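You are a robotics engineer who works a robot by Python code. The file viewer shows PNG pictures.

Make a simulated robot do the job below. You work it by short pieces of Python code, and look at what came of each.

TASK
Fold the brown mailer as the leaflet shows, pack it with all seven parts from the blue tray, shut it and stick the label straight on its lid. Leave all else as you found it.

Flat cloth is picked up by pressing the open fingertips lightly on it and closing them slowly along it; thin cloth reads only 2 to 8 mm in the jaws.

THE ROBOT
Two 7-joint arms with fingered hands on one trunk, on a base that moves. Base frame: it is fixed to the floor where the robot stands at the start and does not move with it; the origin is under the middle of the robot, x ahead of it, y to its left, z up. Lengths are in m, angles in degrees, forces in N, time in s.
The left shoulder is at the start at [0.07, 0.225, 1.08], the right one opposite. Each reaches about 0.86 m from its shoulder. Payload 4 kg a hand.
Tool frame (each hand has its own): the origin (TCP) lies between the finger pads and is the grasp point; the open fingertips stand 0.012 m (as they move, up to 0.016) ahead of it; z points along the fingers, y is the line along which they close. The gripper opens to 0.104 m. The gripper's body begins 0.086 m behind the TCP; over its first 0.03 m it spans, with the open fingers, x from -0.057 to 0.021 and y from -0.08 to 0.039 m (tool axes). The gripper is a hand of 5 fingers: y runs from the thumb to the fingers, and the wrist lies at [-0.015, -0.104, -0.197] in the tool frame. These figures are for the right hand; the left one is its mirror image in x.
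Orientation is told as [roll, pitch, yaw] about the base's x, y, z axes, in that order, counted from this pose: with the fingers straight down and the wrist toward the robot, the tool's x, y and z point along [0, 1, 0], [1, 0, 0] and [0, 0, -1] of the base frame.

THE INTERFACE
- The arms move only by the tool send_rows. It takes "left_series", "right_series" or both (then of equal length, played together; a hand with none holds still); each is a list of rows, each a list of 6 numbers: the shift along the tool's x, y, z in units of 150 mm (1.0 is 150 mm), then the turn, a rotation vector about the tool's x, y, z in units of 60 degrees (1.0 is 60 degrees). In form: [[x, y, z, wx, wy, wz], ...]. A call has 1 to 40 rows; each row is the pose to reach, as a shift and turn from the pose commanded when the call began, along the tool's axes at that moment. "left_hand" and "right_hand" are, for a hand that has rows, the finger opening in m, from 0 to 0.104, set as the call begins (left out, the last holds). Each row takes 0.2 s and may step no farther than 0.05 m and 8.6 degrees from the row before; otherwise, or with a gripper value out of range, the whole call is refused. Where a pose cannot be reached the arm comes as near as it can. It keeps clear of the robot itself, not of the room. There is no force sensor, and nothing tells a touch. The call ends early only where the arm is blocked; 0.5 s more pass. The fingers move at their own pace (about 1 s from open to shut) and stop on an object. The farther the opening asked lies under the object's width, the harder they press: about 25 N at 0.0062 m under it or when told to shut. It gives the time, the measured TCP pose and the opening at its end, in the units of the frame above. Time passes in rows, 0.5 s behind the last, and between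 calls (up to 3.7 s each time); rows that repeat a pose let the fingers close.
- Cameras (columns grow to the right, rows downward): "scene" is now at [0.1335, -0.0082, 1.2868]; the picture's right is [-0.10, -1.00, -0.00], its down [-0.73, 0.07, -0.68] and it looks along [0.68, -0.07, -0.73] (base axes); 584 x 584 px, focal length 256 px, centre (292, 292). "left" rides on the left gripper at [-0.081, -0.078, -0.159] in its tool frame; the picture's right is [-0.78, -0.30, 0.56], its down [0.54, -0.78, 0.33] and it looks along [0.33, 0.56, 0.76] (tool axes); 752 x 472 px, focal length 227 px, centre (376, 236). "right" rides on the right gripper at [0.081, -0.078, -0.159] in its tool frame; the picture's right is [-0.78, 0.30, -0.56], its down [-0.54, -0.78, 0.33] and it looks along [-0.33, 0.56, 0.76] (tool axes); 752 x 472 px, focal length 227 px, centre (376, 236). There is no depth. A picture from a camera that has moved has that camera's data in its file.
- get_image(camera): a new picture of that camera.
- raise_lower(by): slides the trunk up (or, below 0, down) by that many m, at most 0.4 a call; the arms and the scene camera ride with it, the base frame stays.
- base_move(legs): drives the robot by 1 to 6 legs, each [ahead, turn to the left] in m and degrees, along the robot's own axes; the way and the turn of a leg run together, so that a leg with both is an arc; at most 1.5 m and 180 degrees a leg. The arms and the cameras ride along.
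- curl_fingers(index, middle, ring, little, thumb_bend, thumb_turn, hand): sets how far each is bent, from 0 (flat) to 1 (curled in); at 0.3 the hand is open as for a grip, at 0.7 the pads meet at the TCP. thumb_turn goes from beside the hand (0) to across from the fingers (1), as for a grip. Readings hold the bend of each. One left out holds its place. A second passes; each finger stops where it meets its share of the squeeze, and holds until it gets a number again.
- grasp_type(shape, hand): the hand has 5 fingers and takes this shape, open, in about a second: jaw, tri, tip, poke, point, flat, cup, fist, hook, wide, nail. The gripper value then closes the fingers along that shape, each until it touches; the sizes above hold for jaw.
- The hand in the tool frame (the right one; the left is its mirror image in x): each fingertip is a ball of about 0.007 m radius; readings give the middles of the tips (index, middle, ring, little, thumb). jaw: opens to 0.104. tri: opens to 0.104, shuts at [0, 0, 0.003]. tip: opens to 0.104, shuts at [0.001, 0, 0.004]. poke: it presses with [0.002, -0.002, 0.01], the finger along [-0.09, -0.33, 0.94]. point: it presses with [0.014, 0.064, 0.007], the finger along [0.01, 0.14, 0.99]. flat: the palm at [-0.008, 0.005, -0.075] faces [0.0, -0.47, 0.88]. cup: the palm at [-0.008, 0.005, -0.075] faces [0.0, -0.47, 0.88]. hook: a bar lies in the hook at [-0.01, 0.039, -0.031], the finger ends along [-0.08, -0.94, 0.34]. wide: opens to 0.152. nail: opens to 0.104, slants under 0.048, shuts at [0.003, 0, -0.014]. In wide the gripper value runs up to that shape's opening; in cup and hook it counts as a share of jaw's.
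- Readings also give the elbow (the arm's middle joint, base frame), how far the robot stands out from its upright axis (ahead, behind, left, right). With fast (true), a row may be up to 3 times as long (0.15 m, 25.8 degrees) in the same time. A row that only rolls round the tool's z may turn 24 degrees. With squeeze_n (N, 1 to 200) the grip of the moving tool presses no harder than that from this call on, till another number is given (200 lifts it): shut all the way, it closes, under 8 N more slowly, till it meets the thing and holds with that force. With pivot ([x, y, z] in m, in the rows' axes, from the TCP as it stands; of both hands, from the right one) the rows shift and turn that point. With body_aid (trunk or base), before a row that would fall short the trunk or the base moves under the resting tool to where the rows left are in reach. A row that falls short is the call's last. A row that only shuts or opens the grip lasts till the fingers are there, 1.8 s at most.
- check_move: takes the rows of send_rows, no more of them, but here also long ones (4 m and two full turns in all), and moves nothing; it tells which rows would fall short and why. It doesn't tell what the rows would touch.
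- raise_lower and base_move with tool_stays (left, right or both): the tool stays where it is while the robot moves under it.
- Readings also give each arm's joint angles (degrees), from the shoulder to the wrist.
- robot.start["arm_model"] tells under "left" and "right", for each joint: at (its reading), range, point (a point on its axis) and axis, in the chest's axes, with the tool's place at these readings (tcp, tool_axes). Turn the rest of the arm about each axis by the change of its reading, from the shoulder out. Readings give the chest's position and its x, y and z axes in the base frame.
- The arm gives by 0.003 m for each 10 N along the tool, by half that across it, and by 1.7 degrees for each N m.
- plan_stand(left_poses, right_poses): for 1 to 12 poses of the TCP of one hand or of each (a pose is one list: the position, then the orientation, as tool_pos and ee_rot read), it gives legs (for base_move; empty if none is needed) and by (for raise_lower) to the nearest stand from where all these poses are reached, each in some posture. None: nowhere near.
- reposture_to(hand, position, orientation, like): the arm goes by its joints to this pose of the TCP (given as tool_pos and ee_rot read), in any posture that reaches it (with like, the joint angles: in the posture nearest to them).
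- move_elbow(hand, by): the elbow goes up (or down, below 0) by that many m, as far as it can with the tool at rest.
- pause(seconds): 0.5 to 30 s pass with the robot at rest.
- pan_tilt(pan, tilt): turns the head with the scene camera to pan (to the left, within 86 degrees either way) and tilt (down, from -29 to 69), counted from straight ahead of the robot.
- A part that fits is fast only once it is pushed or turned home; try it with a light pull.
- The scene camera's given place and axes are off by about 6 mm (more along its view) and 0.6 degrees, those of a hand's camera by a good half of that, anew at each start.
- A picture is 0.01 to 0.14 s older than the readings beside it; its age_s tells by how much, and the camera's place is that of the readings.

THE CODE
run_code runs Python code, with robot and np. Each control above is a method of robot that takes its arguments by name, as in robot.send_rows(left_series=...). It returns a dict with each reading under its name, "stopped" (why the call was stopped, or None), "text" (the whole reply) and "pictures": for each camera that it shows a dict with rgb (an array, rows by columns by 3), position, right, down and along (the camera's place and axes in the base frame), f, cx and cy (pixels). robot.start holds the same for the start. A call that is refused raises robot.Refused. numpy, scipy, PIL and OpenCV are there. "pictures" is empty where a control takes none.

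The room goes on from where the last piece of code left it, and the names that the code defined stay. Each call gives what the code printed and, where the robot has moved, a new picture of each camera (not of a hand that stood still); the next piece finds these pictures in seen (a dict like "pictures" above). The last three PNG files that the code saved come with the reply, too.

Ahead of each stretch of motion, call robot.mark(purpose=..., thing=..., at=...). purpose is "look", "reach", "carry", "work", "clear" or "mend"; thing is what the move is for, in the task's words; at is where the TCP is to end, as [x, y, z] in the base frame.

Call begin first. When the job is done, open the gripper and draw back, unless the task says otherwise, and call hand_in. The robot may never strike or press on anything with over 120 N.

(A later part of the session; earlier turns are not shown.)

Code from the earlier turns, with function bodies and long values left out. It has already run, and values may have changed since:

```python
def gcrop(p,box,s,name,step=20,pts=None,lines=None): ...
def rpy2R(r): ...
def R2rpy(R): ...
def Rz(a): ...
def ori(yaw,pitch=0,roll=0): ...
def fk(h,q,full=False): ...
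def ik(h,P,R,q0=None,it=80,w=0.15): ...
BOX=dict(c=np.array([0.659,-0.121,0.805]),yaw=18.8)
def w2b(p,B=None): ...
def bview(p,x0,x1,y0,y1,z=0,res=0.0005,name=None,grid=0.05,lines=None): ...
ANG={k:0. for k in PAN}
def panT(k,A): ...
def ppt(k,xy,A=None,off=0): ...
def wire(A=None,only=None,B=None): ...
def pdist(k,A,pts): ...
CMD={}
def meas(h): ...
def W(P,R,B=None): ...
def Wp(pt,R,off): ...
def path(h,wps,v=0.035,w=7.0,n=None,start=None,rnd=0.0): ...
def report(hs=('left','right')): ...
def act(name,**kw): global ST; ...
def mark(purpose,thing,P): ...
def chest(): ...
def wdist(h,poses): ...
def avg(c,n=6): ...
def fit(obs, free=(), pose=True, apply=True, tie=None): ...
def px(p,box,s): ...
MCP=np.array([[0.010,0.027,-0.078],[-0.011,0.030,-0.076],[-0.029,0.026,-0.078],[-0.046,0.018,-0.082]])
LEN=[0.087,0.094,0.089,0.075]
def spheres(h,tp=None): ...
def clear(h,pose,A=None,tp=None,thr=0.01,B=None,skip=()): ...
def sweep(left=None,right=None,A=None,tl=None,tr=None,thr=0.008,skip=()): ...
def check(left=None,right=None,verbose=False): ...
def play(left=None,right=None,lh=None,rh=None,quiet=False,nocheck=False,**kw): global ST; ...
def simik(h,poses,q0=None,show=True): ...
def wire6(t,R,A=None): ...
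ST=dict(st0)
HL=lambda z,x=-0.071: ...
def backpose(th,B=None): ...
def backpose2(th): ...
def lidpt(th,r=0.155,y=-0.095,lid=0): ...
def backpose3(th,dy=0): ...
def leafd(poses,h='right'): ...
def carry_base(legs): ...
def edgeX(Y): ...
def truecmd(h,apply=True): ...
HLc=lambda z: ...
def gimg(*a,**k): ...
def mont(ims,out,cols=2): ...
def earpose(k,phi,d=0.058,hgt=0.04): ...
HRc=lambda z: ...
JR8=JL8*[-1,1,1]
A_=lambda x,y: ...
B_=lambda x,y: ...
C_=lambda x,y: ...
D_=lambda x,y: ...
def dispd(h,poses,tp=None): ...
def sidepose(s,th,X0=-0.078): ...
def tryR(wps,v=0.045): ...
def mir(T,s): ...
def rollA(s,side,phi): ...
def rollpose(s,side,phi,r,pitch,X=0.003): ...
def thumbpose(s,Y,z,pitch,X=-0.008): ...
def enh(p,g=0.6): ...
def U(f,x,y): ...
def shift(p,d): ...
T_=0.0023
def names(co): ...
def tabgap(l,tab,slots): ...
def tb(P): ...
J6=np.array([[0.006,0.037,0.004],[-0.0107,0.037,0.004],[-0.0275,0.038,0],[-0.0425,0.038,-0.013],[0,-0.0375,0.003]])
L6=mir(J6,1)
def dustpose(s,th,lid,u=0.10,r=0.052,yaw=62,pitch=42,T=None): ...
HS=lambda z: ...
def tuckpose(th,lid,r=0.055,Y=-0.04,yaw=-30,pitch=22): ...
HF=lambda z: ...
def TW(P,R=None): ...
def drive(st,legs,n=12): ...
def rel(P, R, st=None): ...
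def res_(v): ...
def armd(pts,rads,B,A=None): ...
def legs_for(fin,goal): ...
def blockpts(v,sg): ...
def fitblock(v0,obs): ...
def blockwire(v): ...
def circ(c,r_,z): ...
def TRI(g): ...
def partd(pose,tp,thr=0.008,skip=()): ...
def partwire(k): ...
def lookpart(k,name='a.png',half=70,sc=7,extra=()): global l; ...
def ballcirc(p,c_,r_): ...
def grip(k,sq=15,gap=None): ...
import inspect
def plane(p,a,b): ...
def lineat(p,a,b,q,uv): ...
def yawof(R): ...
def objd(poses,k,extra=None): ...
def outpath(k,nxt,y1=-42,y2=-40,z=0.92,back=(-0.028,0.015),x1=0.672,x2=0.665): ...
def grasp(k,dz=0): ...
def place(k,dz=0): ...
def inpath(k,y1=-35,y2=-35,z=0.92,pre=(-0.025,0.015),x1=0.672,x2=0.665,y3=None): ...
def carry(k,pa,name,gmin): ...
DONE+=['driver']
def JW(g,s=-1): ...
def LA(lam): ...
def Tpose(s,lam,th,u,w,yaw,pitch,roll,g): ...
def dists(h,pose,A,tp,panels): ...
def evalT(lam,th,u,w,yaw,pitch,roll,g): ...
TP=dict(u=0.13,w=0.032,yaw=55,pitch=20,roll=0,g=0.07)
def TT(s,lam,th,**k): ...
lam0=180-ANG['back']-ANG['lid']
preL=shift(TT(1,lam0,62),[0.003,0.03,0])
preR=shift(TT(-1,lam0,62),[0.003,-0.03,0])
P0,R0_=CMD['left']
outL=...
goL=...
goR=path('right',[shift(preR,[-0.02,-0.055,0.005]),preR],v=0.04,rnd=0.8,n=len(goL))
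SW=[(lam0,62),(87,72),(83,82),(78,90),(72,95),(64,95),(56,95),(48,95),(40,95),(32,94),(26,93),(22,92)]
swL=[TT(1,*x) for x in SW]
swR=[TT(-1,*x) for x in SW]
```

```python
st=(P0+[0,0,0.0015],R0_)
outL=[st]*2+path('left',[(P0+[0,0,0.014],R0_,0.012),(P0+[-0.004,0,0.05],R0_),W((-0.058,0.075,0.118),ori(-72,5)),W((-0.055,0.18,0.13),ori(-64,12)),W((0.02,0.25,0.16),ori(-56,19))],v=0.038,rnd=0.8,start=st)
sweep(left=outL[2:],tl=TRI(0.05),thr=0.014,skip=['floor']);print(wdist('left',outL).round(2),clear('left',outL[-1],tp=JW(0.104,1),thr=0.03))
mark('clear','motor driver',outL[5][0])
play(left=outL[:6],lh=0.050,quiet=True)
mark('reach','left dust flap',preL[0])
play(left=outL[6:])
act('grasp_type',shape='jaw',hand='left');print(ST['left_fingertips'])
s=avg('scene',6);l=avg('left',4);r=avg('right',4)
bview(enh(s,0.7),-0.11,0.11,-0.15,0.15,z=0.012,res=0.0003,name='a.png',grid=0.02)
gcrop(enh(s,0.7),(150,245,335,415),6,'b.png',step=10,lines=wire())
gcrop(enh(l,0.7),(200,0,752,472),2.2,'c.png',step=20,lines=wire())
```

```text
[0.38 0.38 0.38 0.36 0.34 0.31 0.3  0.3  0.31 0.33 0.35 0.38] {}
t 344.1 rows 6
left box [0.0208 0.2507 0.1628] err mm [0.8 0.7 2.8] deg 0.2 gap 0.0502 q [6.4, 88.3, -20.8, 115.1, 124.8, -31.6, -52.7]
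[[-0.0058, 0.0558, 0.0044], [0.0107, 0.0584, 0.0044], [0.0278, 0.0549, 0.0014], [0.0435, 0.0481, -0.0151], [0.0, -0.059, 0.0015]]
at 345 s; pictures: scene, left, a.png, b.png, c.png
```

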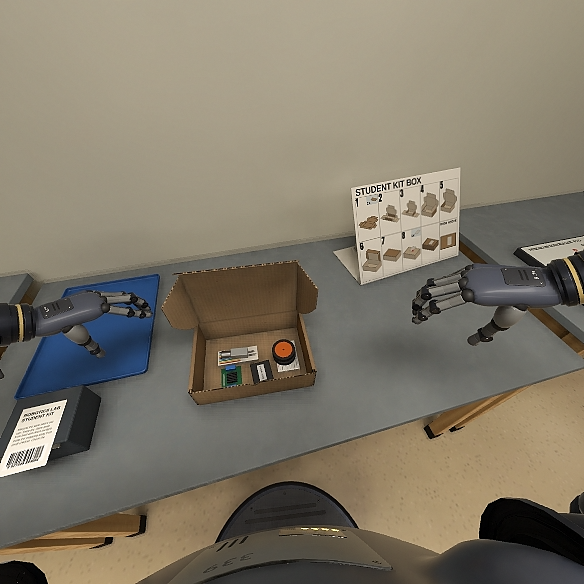

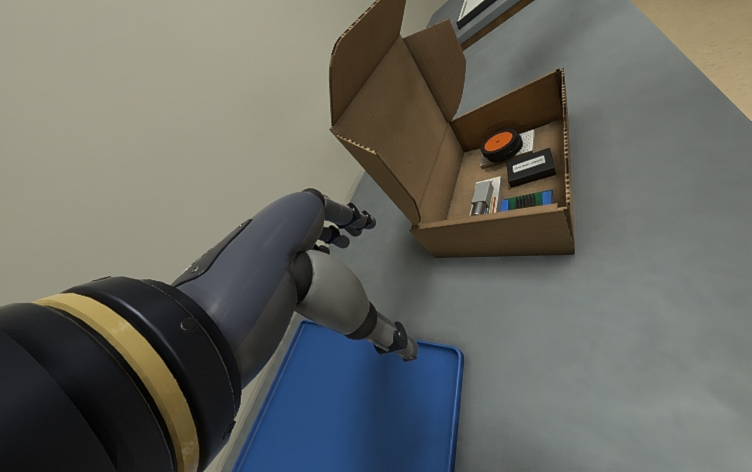

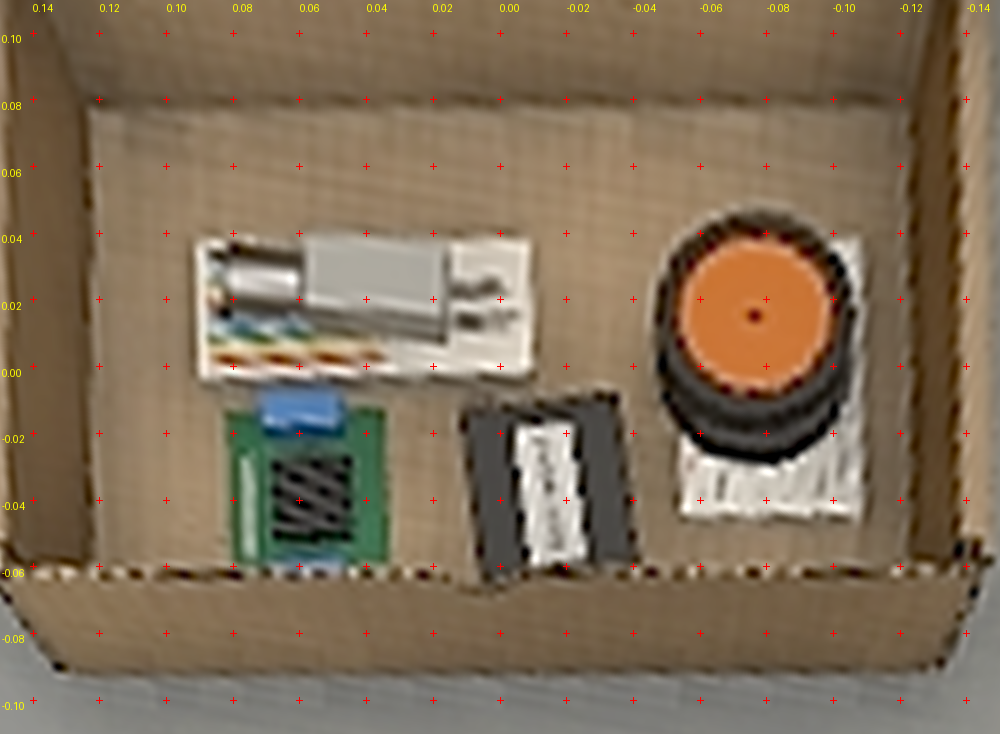

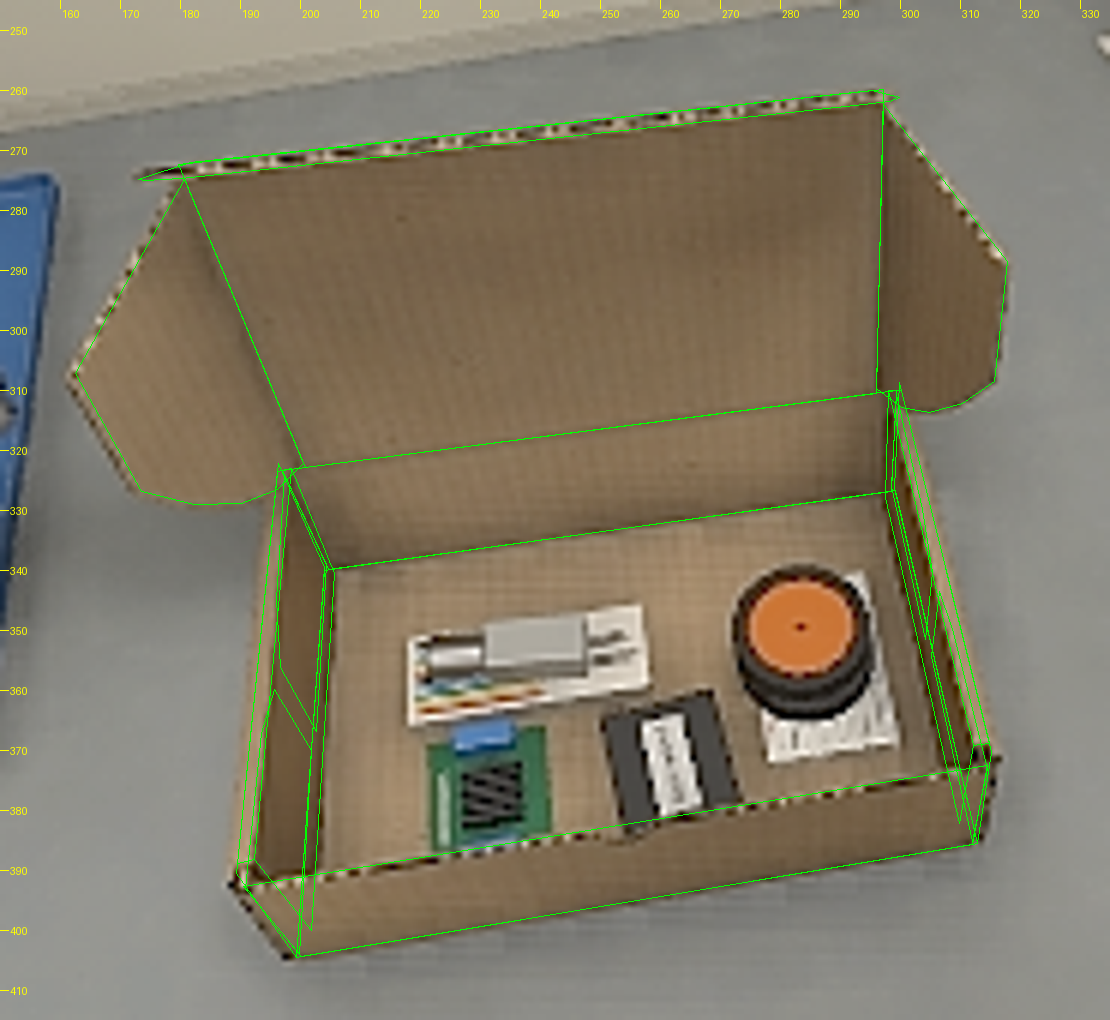

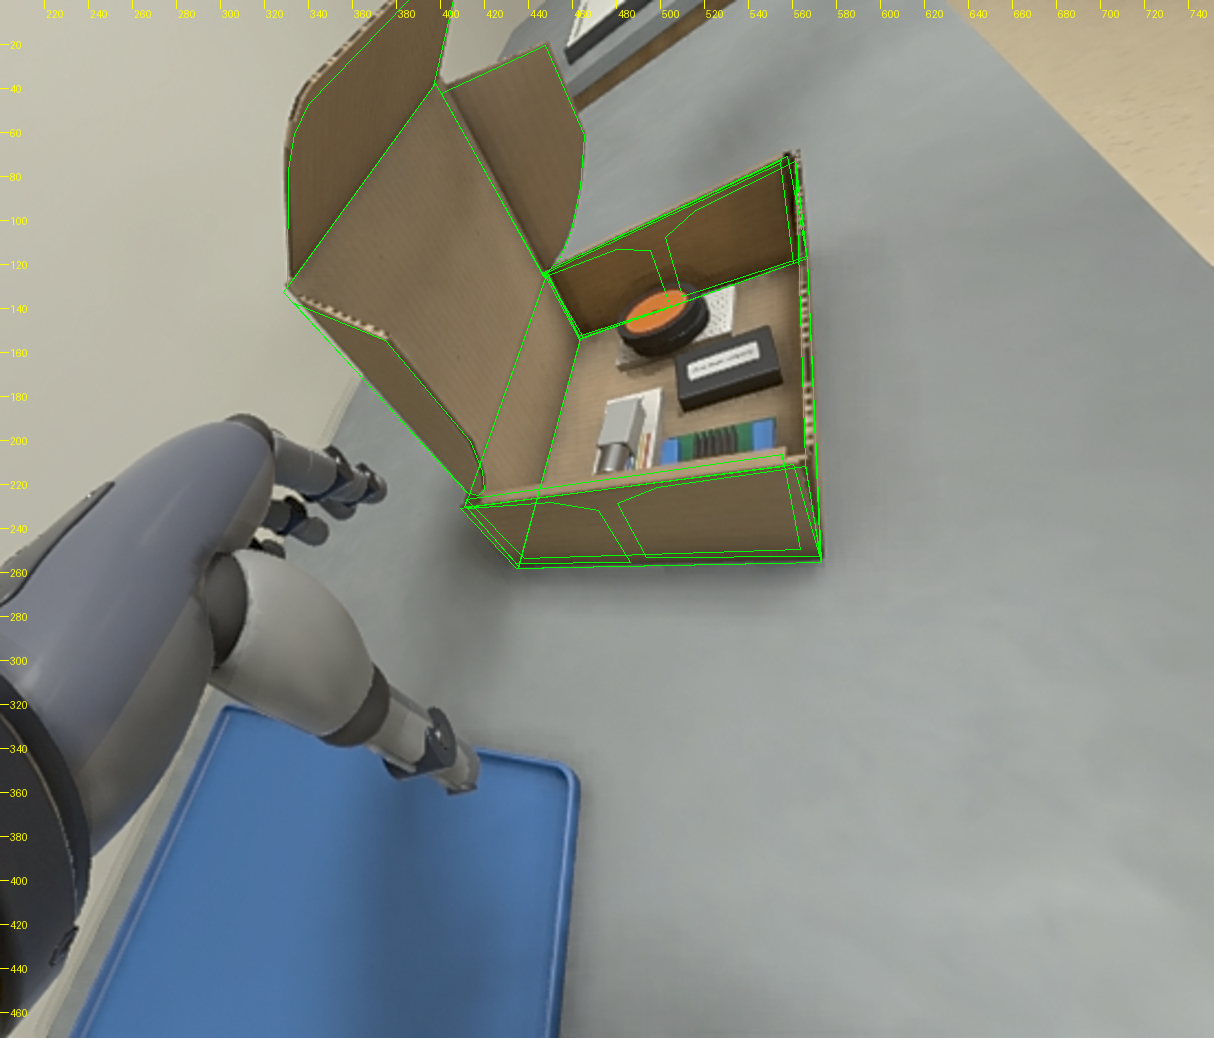

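```python
def simik(h,poses,q0=None,show=True,w=0.0,st=None,dz=0,every=1):
    c,A=chest()
    if st is not None:
        x,y,hd=ST['robot x, y, heading'];c=Rz(st[2]-hd)@(c-[x,y,0])+[st[0],st[1],0];A=Rz(st[2]-hd)@A
    c=c+[0,0,dz]
    q=np.array(q0 if q0 is not None else ST[h+'_joint angles'],float);out=[]
    for i,(P,R) in enumerate(poses):
        q,e,m=ik(h,A.T@(P-c),A.T@R,q,it=25,w=w);el=A@fk(h,q,True)[2][3]+c
        out.append(q.copy())
        if show and (i%every==0 or i==len(poses)-1):print(np.round(q),'err %.0f'%(e*1000),'margin %.0f'%m,'elbow',np.round(w2b(el),2))
    return out
goL=path('left',[shift(preL,[0,0.035,-0.008]),preL],v=0.03,rnd=0.8,n=9)
goR=path('right',[shift(preR,[-0.012,-0.06,0.005]),preR],v=0.04,rnd=0.8,n=9)
sweep(left=goL,right=goR,tl=JW(0.07,1),tr=JW(0.07,-1),thr=0.014)
_=simik('left',goL+swL,every=3);print();_=simik('right',goR+swR,every=3)
x,y,hd=ST['robot x, y, heading'];print(x,y,hd,ST['chest position'],{k:v for k,v in ST.items() if 'stands' in k or 'out' in k})
```

```text
6 L {'lid:index': 12, 'dustL:index': 12, 'lid:index_tip': 14, 'dustL:index_tip': 14} R {} 
7 L {'lid:index': 8, 'tuck:index': 9, 'dustL:index': 10, 'lid:index_tip': 11, 'dustL:index_tip': 11} R {'lid:index_tip': 13, 'lid:index': 13, 'dustR:index_tip': 13, 'dustR:index': 14} 
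8 L {'lid:index': 9, 'tuck:index': 9, 'lid:index_tip': 11, 'tuck:index_tip': 14} R {'lid:index': 9, 'tuck:index': 9, 'lid:index_tip': 11, 'tuck:index_tip': 14} 
[ 10.  84. -20. 115. 116. -35. -45.] err 0 margin 29 elbow [-0.32  0.53  0.36]
[ 25.  72. -25. 114. 100. -46. -29.] err 0 margin 30 elbow [-0.29  0.51  0.31]
[ 36.  64. -29. 112.  92. -52. -20.] err 0 margin 32 elbow [-0.24  0.49  0.28]
[ 43.  56. -35. 115.  80. -55.  -8.] err 0 margin 29 elbow [-0.21  0.46  0.27]
[ 39.  58. -35. 123.  75. -53.  -1.] err 0 margin 21 elbow [-0.22  0.47  0.27]
[ 30.  63. -35. 131.  68. -47.   3.] err 0 margin 13 elbow [-0.25  0.48  0.27]
[ 20.  65. -36. 133.  60. -39.   5.] err 0 margin 11 elbow [-0.28  0.49  0.26]
[ 17.  65. -37. 132.  57. -36.   4.] err 0 margin 12 elbow [-0.29  0.49  0.26]

[ 24. 107. -29. 129. 144. -40. -59.] err 0 margin 15 elbow [-0.45 -0.56  0.49]
[-32. 113.  23. 121. 146. -25. -56.] err 0 margin 18 elbow [-0.34 -0.55  0.5 ]
[-55. 127.  41. 110. 156. -16. -60.] err 0 margin 8 elbow [-0.25 -0.51  0.51]
[-58. 142.  44. 108. 160.  -4. -54.] err 0 margin 4 elbow [-0.18 -0.45  0.53]
[-56. 143.  40. 116. 161.   3. -53.] err 0 margin 3 elbow [-0.19 -0.45  0.54]
[-57. 142.  37. 124. 159.  12. -55.] err 0 margin 5 elbow [-0.19 -0.45  0.53]
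[-65. 141.  36. 127. 155.  20. -58.] err 0 margin 1 elbow [-0.17 -0.46  0.49]
[-66. 144.  32. 126. 145.  24. -49.] err 7 margin 0 elbow [-0.16 -0.45  0.49]
0.274 -0.1065 0.7 [0.2741, -0.1049, 1.1987] {'stands out': [0.528, 0.27, 0.62, 0.608], "left joints allow a turn about the tool's z of": [160.0, -10.0], "right joints allow a turn about the tool's z of": [30.0, -170.0], 'left hand out of reach, approached as far as the arm can': "row 3 (row 3: the arm would meet the robot's body; short by 0.007 m and 2.0 degrees)"}
at 345 s; pictures: none, as the robot has not moved
```

```python
mark('reach','right dust flap',preR[0])
r_=act('move_elbow',hand='right',by=-0.2);report(['right']);print(w2b(np.array(ST['right_elbow'])) if 'right_elbow' in ST else [k for k in ST])
_=simik('right',goR+swR,every=4)
```

```text
right box [-0.1355 -0.3216  0.2626] err mm [ 1.  -0.4 -1.1] deg 0.1 gap 0.0818 q [150.2, 108.4, -132.5, 130.8, 117.9, -70.7, -36.1]
[-0.464  -0.5578  0.3097]
[ 151.  101. -139.  129.  118.  -61.  -36.] err 0 margin 8 elbow [-0.44 -0.57  0.34]
[ 133.   66. -141.  117.  139.  -24.  -48.] err 0 margin 6 elbow [-0.31 -0.55  0.48]
[ 120.   44. -133.  107.  147.  -10.  -45.] err 0 margin 14 elbow [-0.2  -0.48  0.51]
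[ 125.   36. -141.  116.  149.    3.  -41.] err 0 margin 6 elbow [-0.19 -0.45  0.54]
[ 124.   35. -147.  126.  148.   16.  -44.] err 1 margin 0 elbow [-0.18 -0.44  0.53]
[ 113.   36. -147.  126.  147.   23.  -51.] err 0 margin 0 elbow [-0.16 -0.45  0.49]
at 348 s; pictures: scene
```

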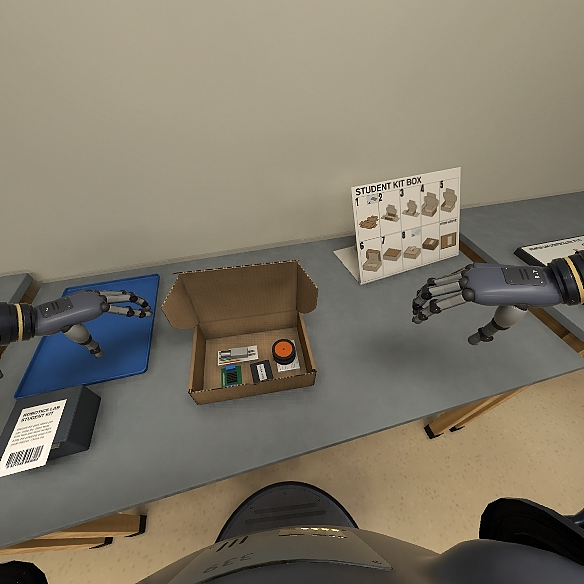

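```python
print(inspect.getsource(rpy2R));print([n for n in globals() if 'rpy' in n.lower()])
tgtR=shift(preR,[-0.005,-0.07,0.0]);c,A=chest()
for q0 in ([45,45,-30,110,85,-65,-18.],[40,35,-30,110,75,-70,-10.]):
    q,e,m=ik('right',A.T@(tgtR[0]-c),A.T@tgtR[1],q0,w=0.0);print(q.round(),e,m,w2b(A@fk('right',q,True)[2][3]+c).round(2))
    qs=np.array(ST['right_joint angles']);ps=[]
    for t in np.linspace(0,1,12):
        p,r_=fk('right',qs+(q-qs)*t);ps.append((A@p+c,A@r_))
    print(np.round([w2b(p[0]) for p in ps[::2]],3));sweep(right=ps,tr=JW(0.08,-1),thr=0.03);print('leaf',leafd(ps))
    _=simik('right',path('right',[preR],start=tgtR)+swR,q0=q,every=4)
```

```text
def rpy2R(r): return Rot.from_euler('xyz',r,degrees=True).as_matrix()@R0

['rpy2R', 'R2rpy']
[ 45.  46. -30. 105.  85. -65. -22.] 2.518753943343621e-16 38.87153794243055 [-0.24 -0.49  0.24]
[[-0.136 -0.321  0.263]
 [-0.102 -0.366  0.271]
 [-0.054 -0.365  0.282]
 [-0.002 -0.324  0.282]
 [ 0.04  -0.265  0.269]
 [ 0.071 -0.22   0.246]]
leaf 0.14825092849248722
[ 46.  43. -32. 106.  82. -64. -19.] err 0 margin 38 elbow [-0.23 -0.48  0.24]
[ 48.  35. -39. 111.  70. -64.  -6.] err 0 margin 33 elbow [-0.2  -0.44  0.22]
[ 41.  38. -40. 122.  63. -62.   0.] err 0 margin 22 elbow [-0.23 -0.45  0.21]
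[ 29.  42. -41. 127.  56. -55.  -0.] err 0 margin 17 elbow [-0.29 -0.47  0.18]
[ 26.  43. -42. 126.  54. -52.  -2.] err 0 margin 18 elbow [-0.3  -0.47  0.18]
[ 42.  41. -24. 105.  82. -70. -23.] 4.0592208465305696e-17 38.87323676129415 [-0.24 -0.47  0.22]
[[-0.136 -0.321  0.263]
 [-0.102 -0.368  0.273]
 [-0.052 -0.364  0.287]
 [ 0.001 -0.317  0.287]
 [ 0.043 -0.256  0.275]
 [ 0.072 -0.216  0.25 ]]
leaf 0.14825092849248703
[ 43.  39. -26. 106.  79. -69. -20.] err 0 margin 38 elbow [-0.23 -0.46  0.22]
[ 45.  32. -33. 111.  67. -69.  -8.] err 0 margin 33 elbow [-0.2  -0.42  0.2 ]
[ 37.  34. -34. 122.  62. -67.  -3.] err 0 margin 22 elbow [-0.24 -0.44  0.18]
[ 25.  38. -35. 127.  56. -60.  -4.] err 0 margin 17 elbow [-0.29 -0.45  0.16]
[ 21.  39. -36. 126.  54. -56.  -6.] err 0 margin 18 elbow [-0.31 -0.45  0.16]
at 348 s; pictures: none, as the robot has not moved
```

```python
act('reposture_to',hand='right',position=[float(v) for v in tgtR[0]],orientation=[float(v) for v in R2rpy(tgtR[1])],like=[45,46,-30,105,85,-65,-22])
CMD['right']=tgtR;report(['right']);e=np.linalg.norm(meas('right')[0]-tgtR[0]);print(e)
if e<0.004:
    goL=path('left',[shift(preL,[0.002,0.035,-0.008]),preL],v=0.03,rnd=0.8)
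    goR=path('right',[shift(preR,[0.001,-0.03,0]),preR],v=0.03,n=len(goL))
    mark('reach','both dust flaps',preL[0])
    play(left=goL,right=goR,lh=0.07,rh=0.07,squeeze_n=50)
    s=avg('scene',4);l=avg('left',4);r=avg('right',4)
    gcrop(enh(l,0.7),(250,60,600,420),2.8,'a.png',step=20,lines=wire(only=['lid','dustL','tuck','stripL','sideL']))
    gcrop(enh(r,0.7),(152,60,502,420),2.8,'b.png',step=20,lines=wire(only=['lid','dustR','tuck','stripR','sideR']))
    print(ST['left_fingertips'],ST['right_fingertips'])
```

```text
right box [ 0.0814 -0.2116  0.2274] err mm [-1.4 -0.1  0.3] deg 0.3 gap 0.0818 q [47.7, 49.2, -35.7, 105.0, 88.3, -60.5, -22.5]
0.001395633503097831
t 355.4 rows 6
left box [0.0876 0.14   0.2268] err mm [-0.2 -1.5 -0.3] deg 0.1 gap 0.0693 q [41.6, 59.5, -32.7, 113.1, 85.7, -54.3, -13.5]
right box [ 0.0876 -0.1398  0.2274] err mm [-0.1  1.7  0.3] deg 0.3 gap 0.0724 q [51.3, 40.9, -41.2, 106.9, 77.5, -60.2, -11.9]
[[-0.0058, 0.0413, 0.0042], [0.0107, 0.0421, 0.0041], [0.0277, 0.0427, -0.0005], [0.0429, 0.0438, -0.0131], [0.0001, -0.0424, 0.0031]] [[0.0062, 0.0422, 0.0037], [-0.0105, 0.0423, 0.0041], [-0.0293, 0.0413, 0.0003], [-0.0426, 0.0409, -0.0124], [-0.0002, -0.0428, 0.0025]]
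at 355 s; pictures: scene, right, left, a.png, b.png
```

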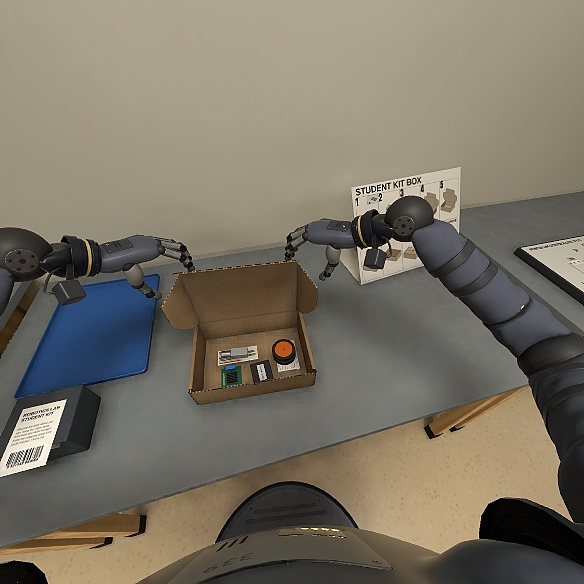

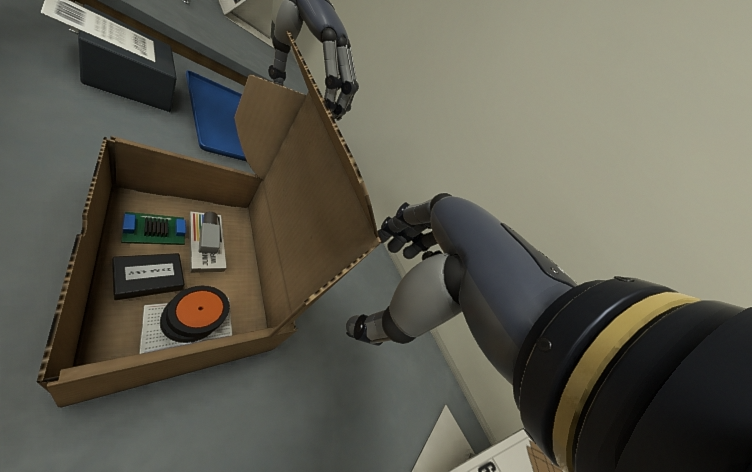

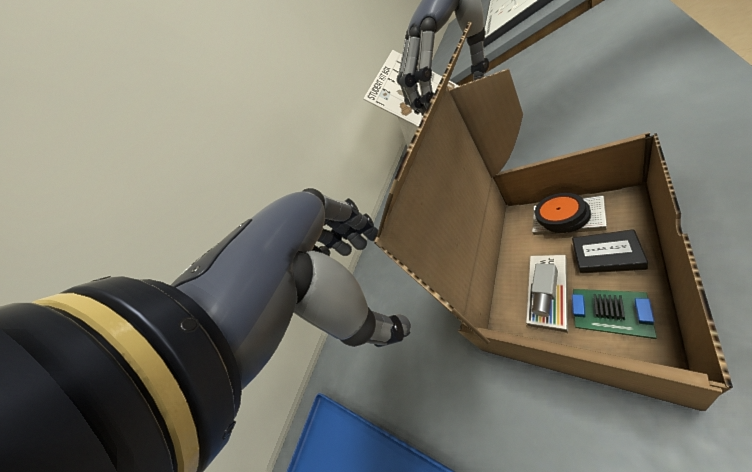

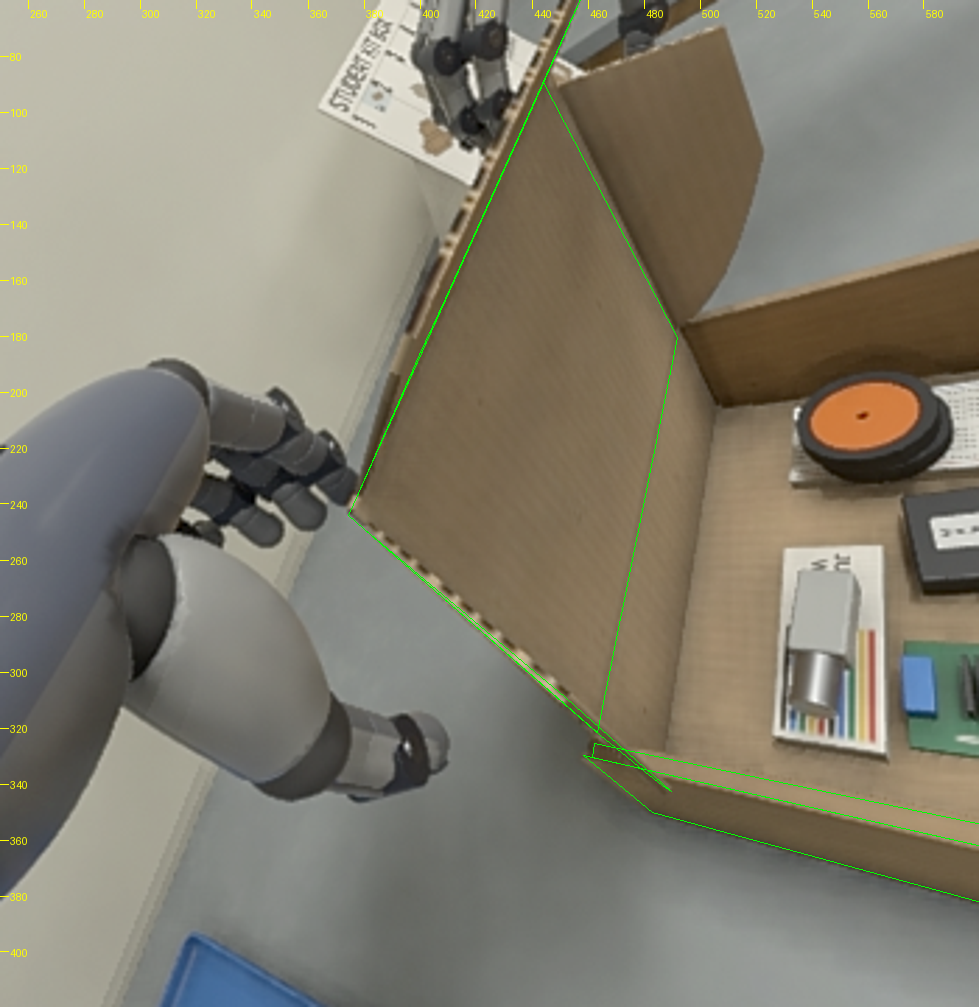

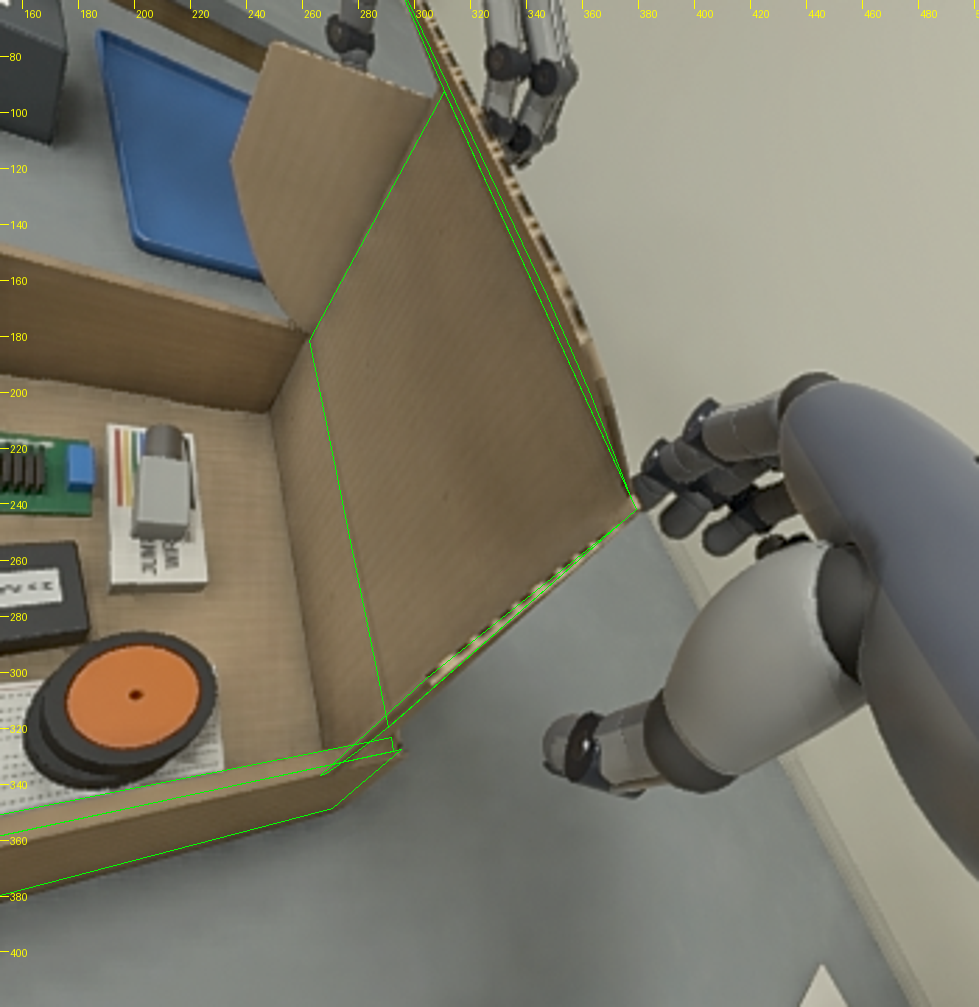

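```python
SW1=[(lam0,60),(89,68),(86,77),(82,85),(78,92),(74,96)]
swL=path('left',[TT(1,lam0,60)],v=0.018)+[TT(1,*x) for x in SW1[1:]];swR=path('right',[TT(-1,lam0,60)],v=0.018)+[TT(-1,*x) for x in SW1[1:]]
mark('work','dust flaps and lid',swL[-1][0])
play(left=swL,right=swR)
ANG.update(lid=LA(74),dustL=93,dustR=93)
def views(only=('lid','dustL','dustR','tuck','stripL','sideL','stripR','sideR','front')):
    global s,l,r
    s=avg('scene',4);l=avg('left',4);r=avg('right',4)
    gcrop(enh(l,0.7),(330,20,740,420),2.5,'a.png',step=20,lines=wire(only=only))
    gcrop(enh(r,0.7),(12,20,422,420),2.5,'b.png',step=20,lines=wire(only=only))
    gcrop(enh(s,0.7),(150,245,350,425),5,'c.png',step=10,lines=wire(only=only))
views();print(ST['left_fingertips'],ST['right_fingertips'])
```

```text
t 357.3 rows 7
left box [0.0404 0.0952 0.2132] err mm [0.7 1.  0.5] deg 0.1 gap 0.0702 q [38.7, 58.6, -35.2, 124.6, 73.5, -52.7, 0.3]
right box [ 0.0396 -0.0956  0.2122] err mm [-0.1 -1.5 -0.5] deg 0.4 gap 0.0699 q [47.8, 39.8, -44.2, 117.8, 67.0, -59.6, 0.0]
[[-0.0058, 0.0413, 0.0042], [0.0107, 0.0421, 0.0041], [0.0277, 0.0427, -0.0005], [0.0429, 0.0438, -0.0131], [0.001, -0.0436, 0.0033]] [[0.0062, 0.0422, 0.0037], [-0.0105, 0.0423, 0.0041], [-0.0293, 0.0413, 0.0003], [-0.0426, 0.0409, -0.0124], [-0.0012, -0.0443, 0.0028]]
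at 358 s; pictures: scene, right, left, a.png, b.png, c.png
```

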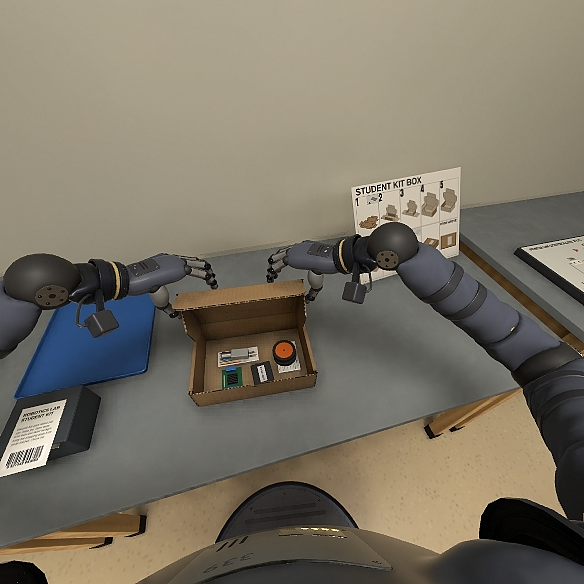

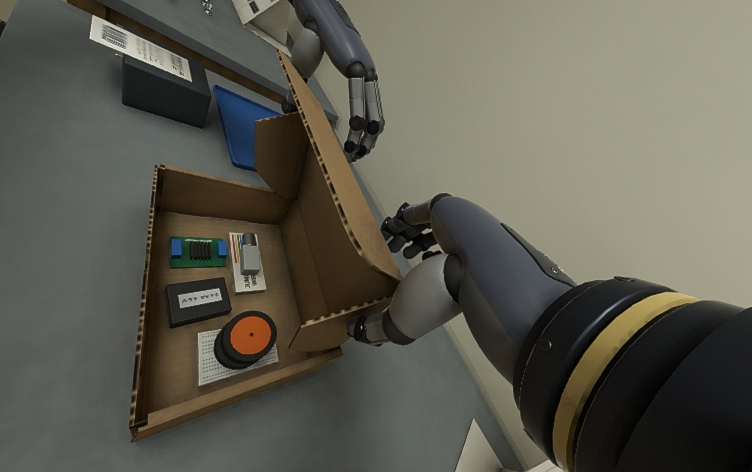

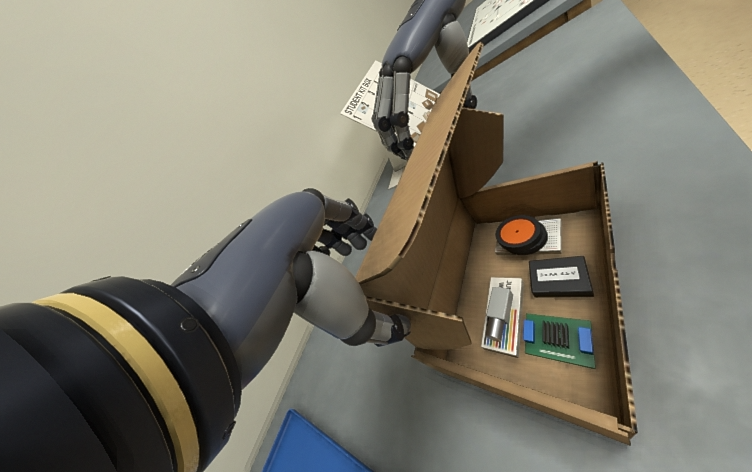

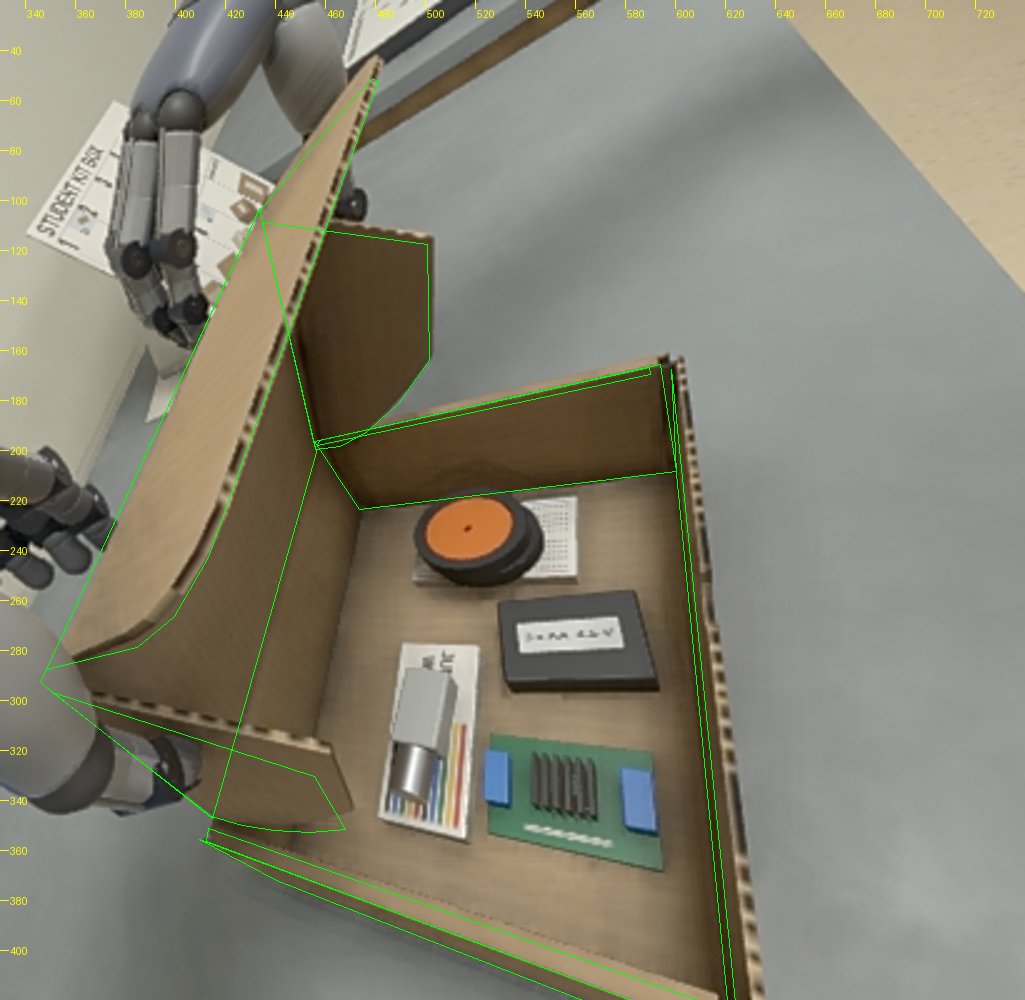

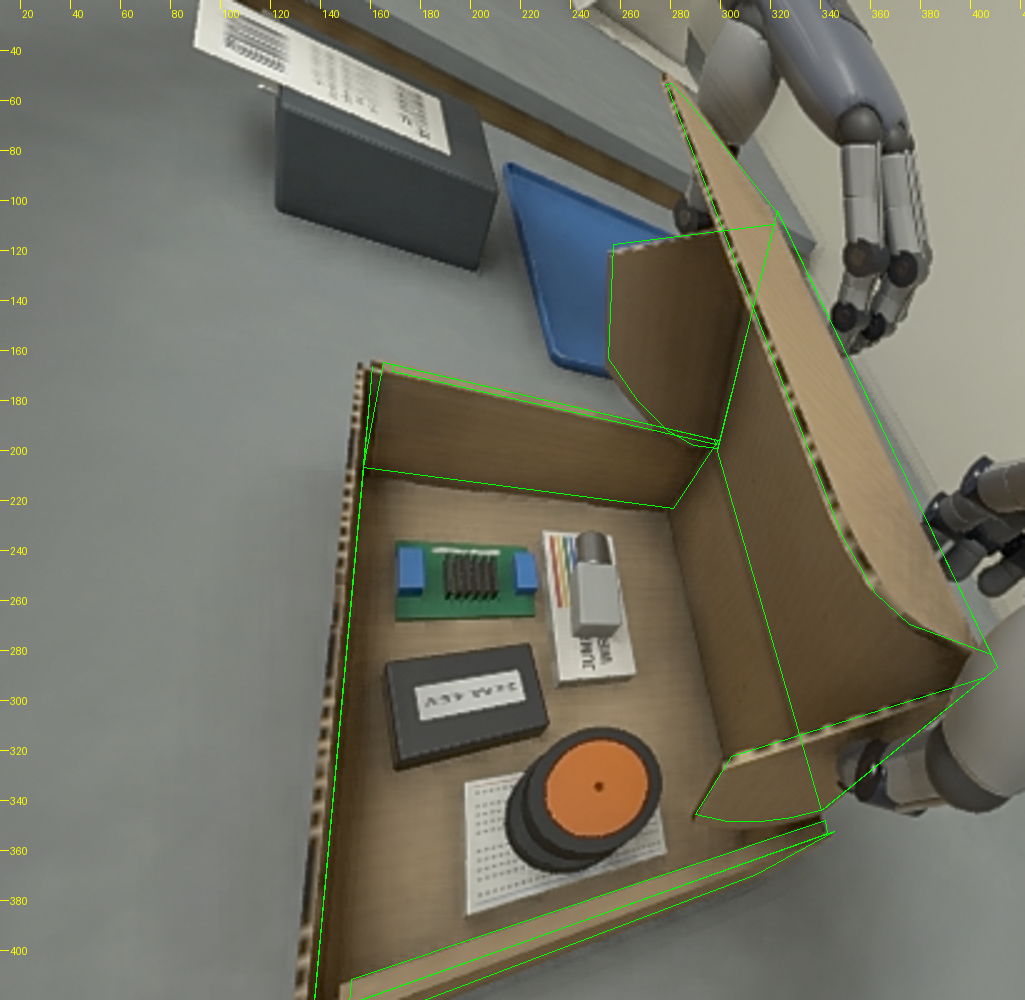

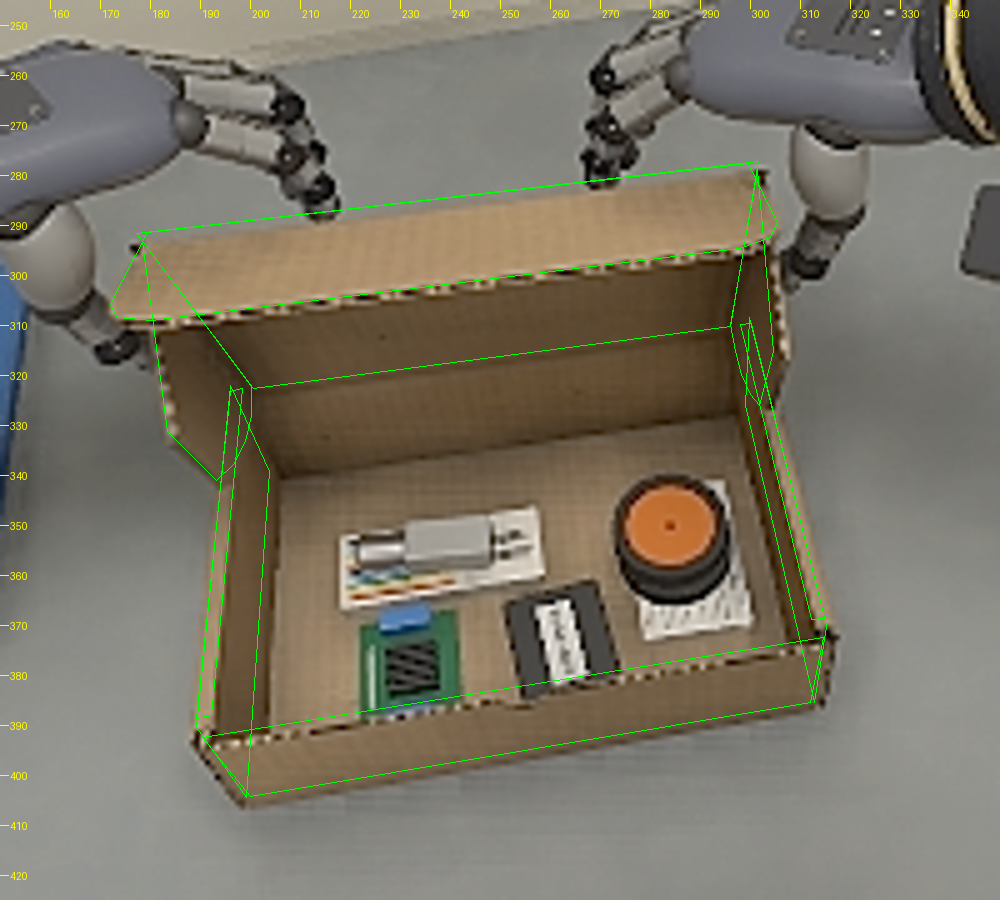

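```python
fl=px(l,(330,20),2.5);fr=px(r,(12,20),2.5);fs=px(s,(150,245),5)
obs=[fl(331,745,'dustL',(0.303,0.191)),fl(353,808,'dustL',(0.239,0.191)),fl(433,238,'dustR',(0.303,-0.191)),fl(433,355,'dustR',(0.239,-0.191)),fl(683,358,'front',(-0.163,-0.132)),
fr(728,760,'dustR',(0.303,-0.191)),fr(692,820,'dustR',(0.239,-0.191)),fr(607,252,'dustL',(0.303,0.191)),fr(607,360,'dustL',(0.239,0.191)),fr(360,364,'front',(-0.163,0.132)),
fs(135,248,'lid',(0.334,0.121)),fs(760,174,'lid',(0.334,-0.121)),fs(243,806,'floor',(-0.0865,0.133)),fs(821,708,'floor',(-0.0865,-0.133)),fs(172,430,'dustL',(0.303,0.191)),fs(786,352,'dustR',(0.303,-0.191)),fr(966,650,'lid',(0.334,-0.119)),fl(75,660,'lid',(0.334,0.119))]
B0=dict(BOX);fit(obs,free=('lid','dustL','dustR'),apply=False)
```

```text
c [ 0.7256 -0.0508  0.8003] yaw 5.3 {'lid': 14.0, 'dustL': 98.6, 'dustR': 92.7} res [-0.4  0.7  2.1 -0.3 -0.1  0.3  0.9  0.4 -1.4  1.9 -0.7  0.8 -0.9  0.   1.2 -0.8 -1.2  2.2 -0.3 -0.3  0.4 -1.9  0.2 -2.   0.6  0.3 -0.  -0.2  3.1  0.8 -1.5
  0.4 10.7  5.1 -9.8  5.8]
at 358 s; pictures: none, as the robot has not moved
```

```python
SW2=[(69,96.5),(64,96.5),(59,96.5),(54,96.5),(49,96.5),(44,96)]
swL=[TT(1,*x) for x in SW2];swR=[TT(-1,*x) for x in SW2]
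mark('work','dust flaps and lid',swL[-1][0])
play(left=swL,right=swR)
ANG.update(lid=LA(44),dustL=95,dustR=94)
views();print(ST['left_fingertips'],ST['right_fingertips'])
```

```text
t 359.8 rows 6
left box [-0.0095  0.0927  0.1647] err mm [-0.2 -1.4  1.1] deg 0.2 gap 0.0689 q [26.1, 64.1, -35.5, 132.4, 64.4, -43.6, 4.6]
right box [-0.0088 -0.0928  0.1645] err mm [0.4 1.3 0.9] deg 0.4 gap 0.064 q [37.5, 44.2, -45.4, 126.1, 59.3, -54.2, 2.9]
[[-0.0058, 0.0413, 0.0042], [0.0107, 0.0421, 0.0041], [0.0277, 0.0427, -0.0005], [0.0429, 0.0438, -0.0131], [-0.001, -0.0419, 0.0031]] [[0.0062, 0.0422, 0.0037], [-0.0109, 0.0383, 0.0044], [-0.0276, 0.0373, -0.0008], [-0.0417, 0.039, -0.012], [0.0007, -0.0355, 0.0041]]
at 360 s; pictures: scene, right, left, a.png, b.png, c.png
```

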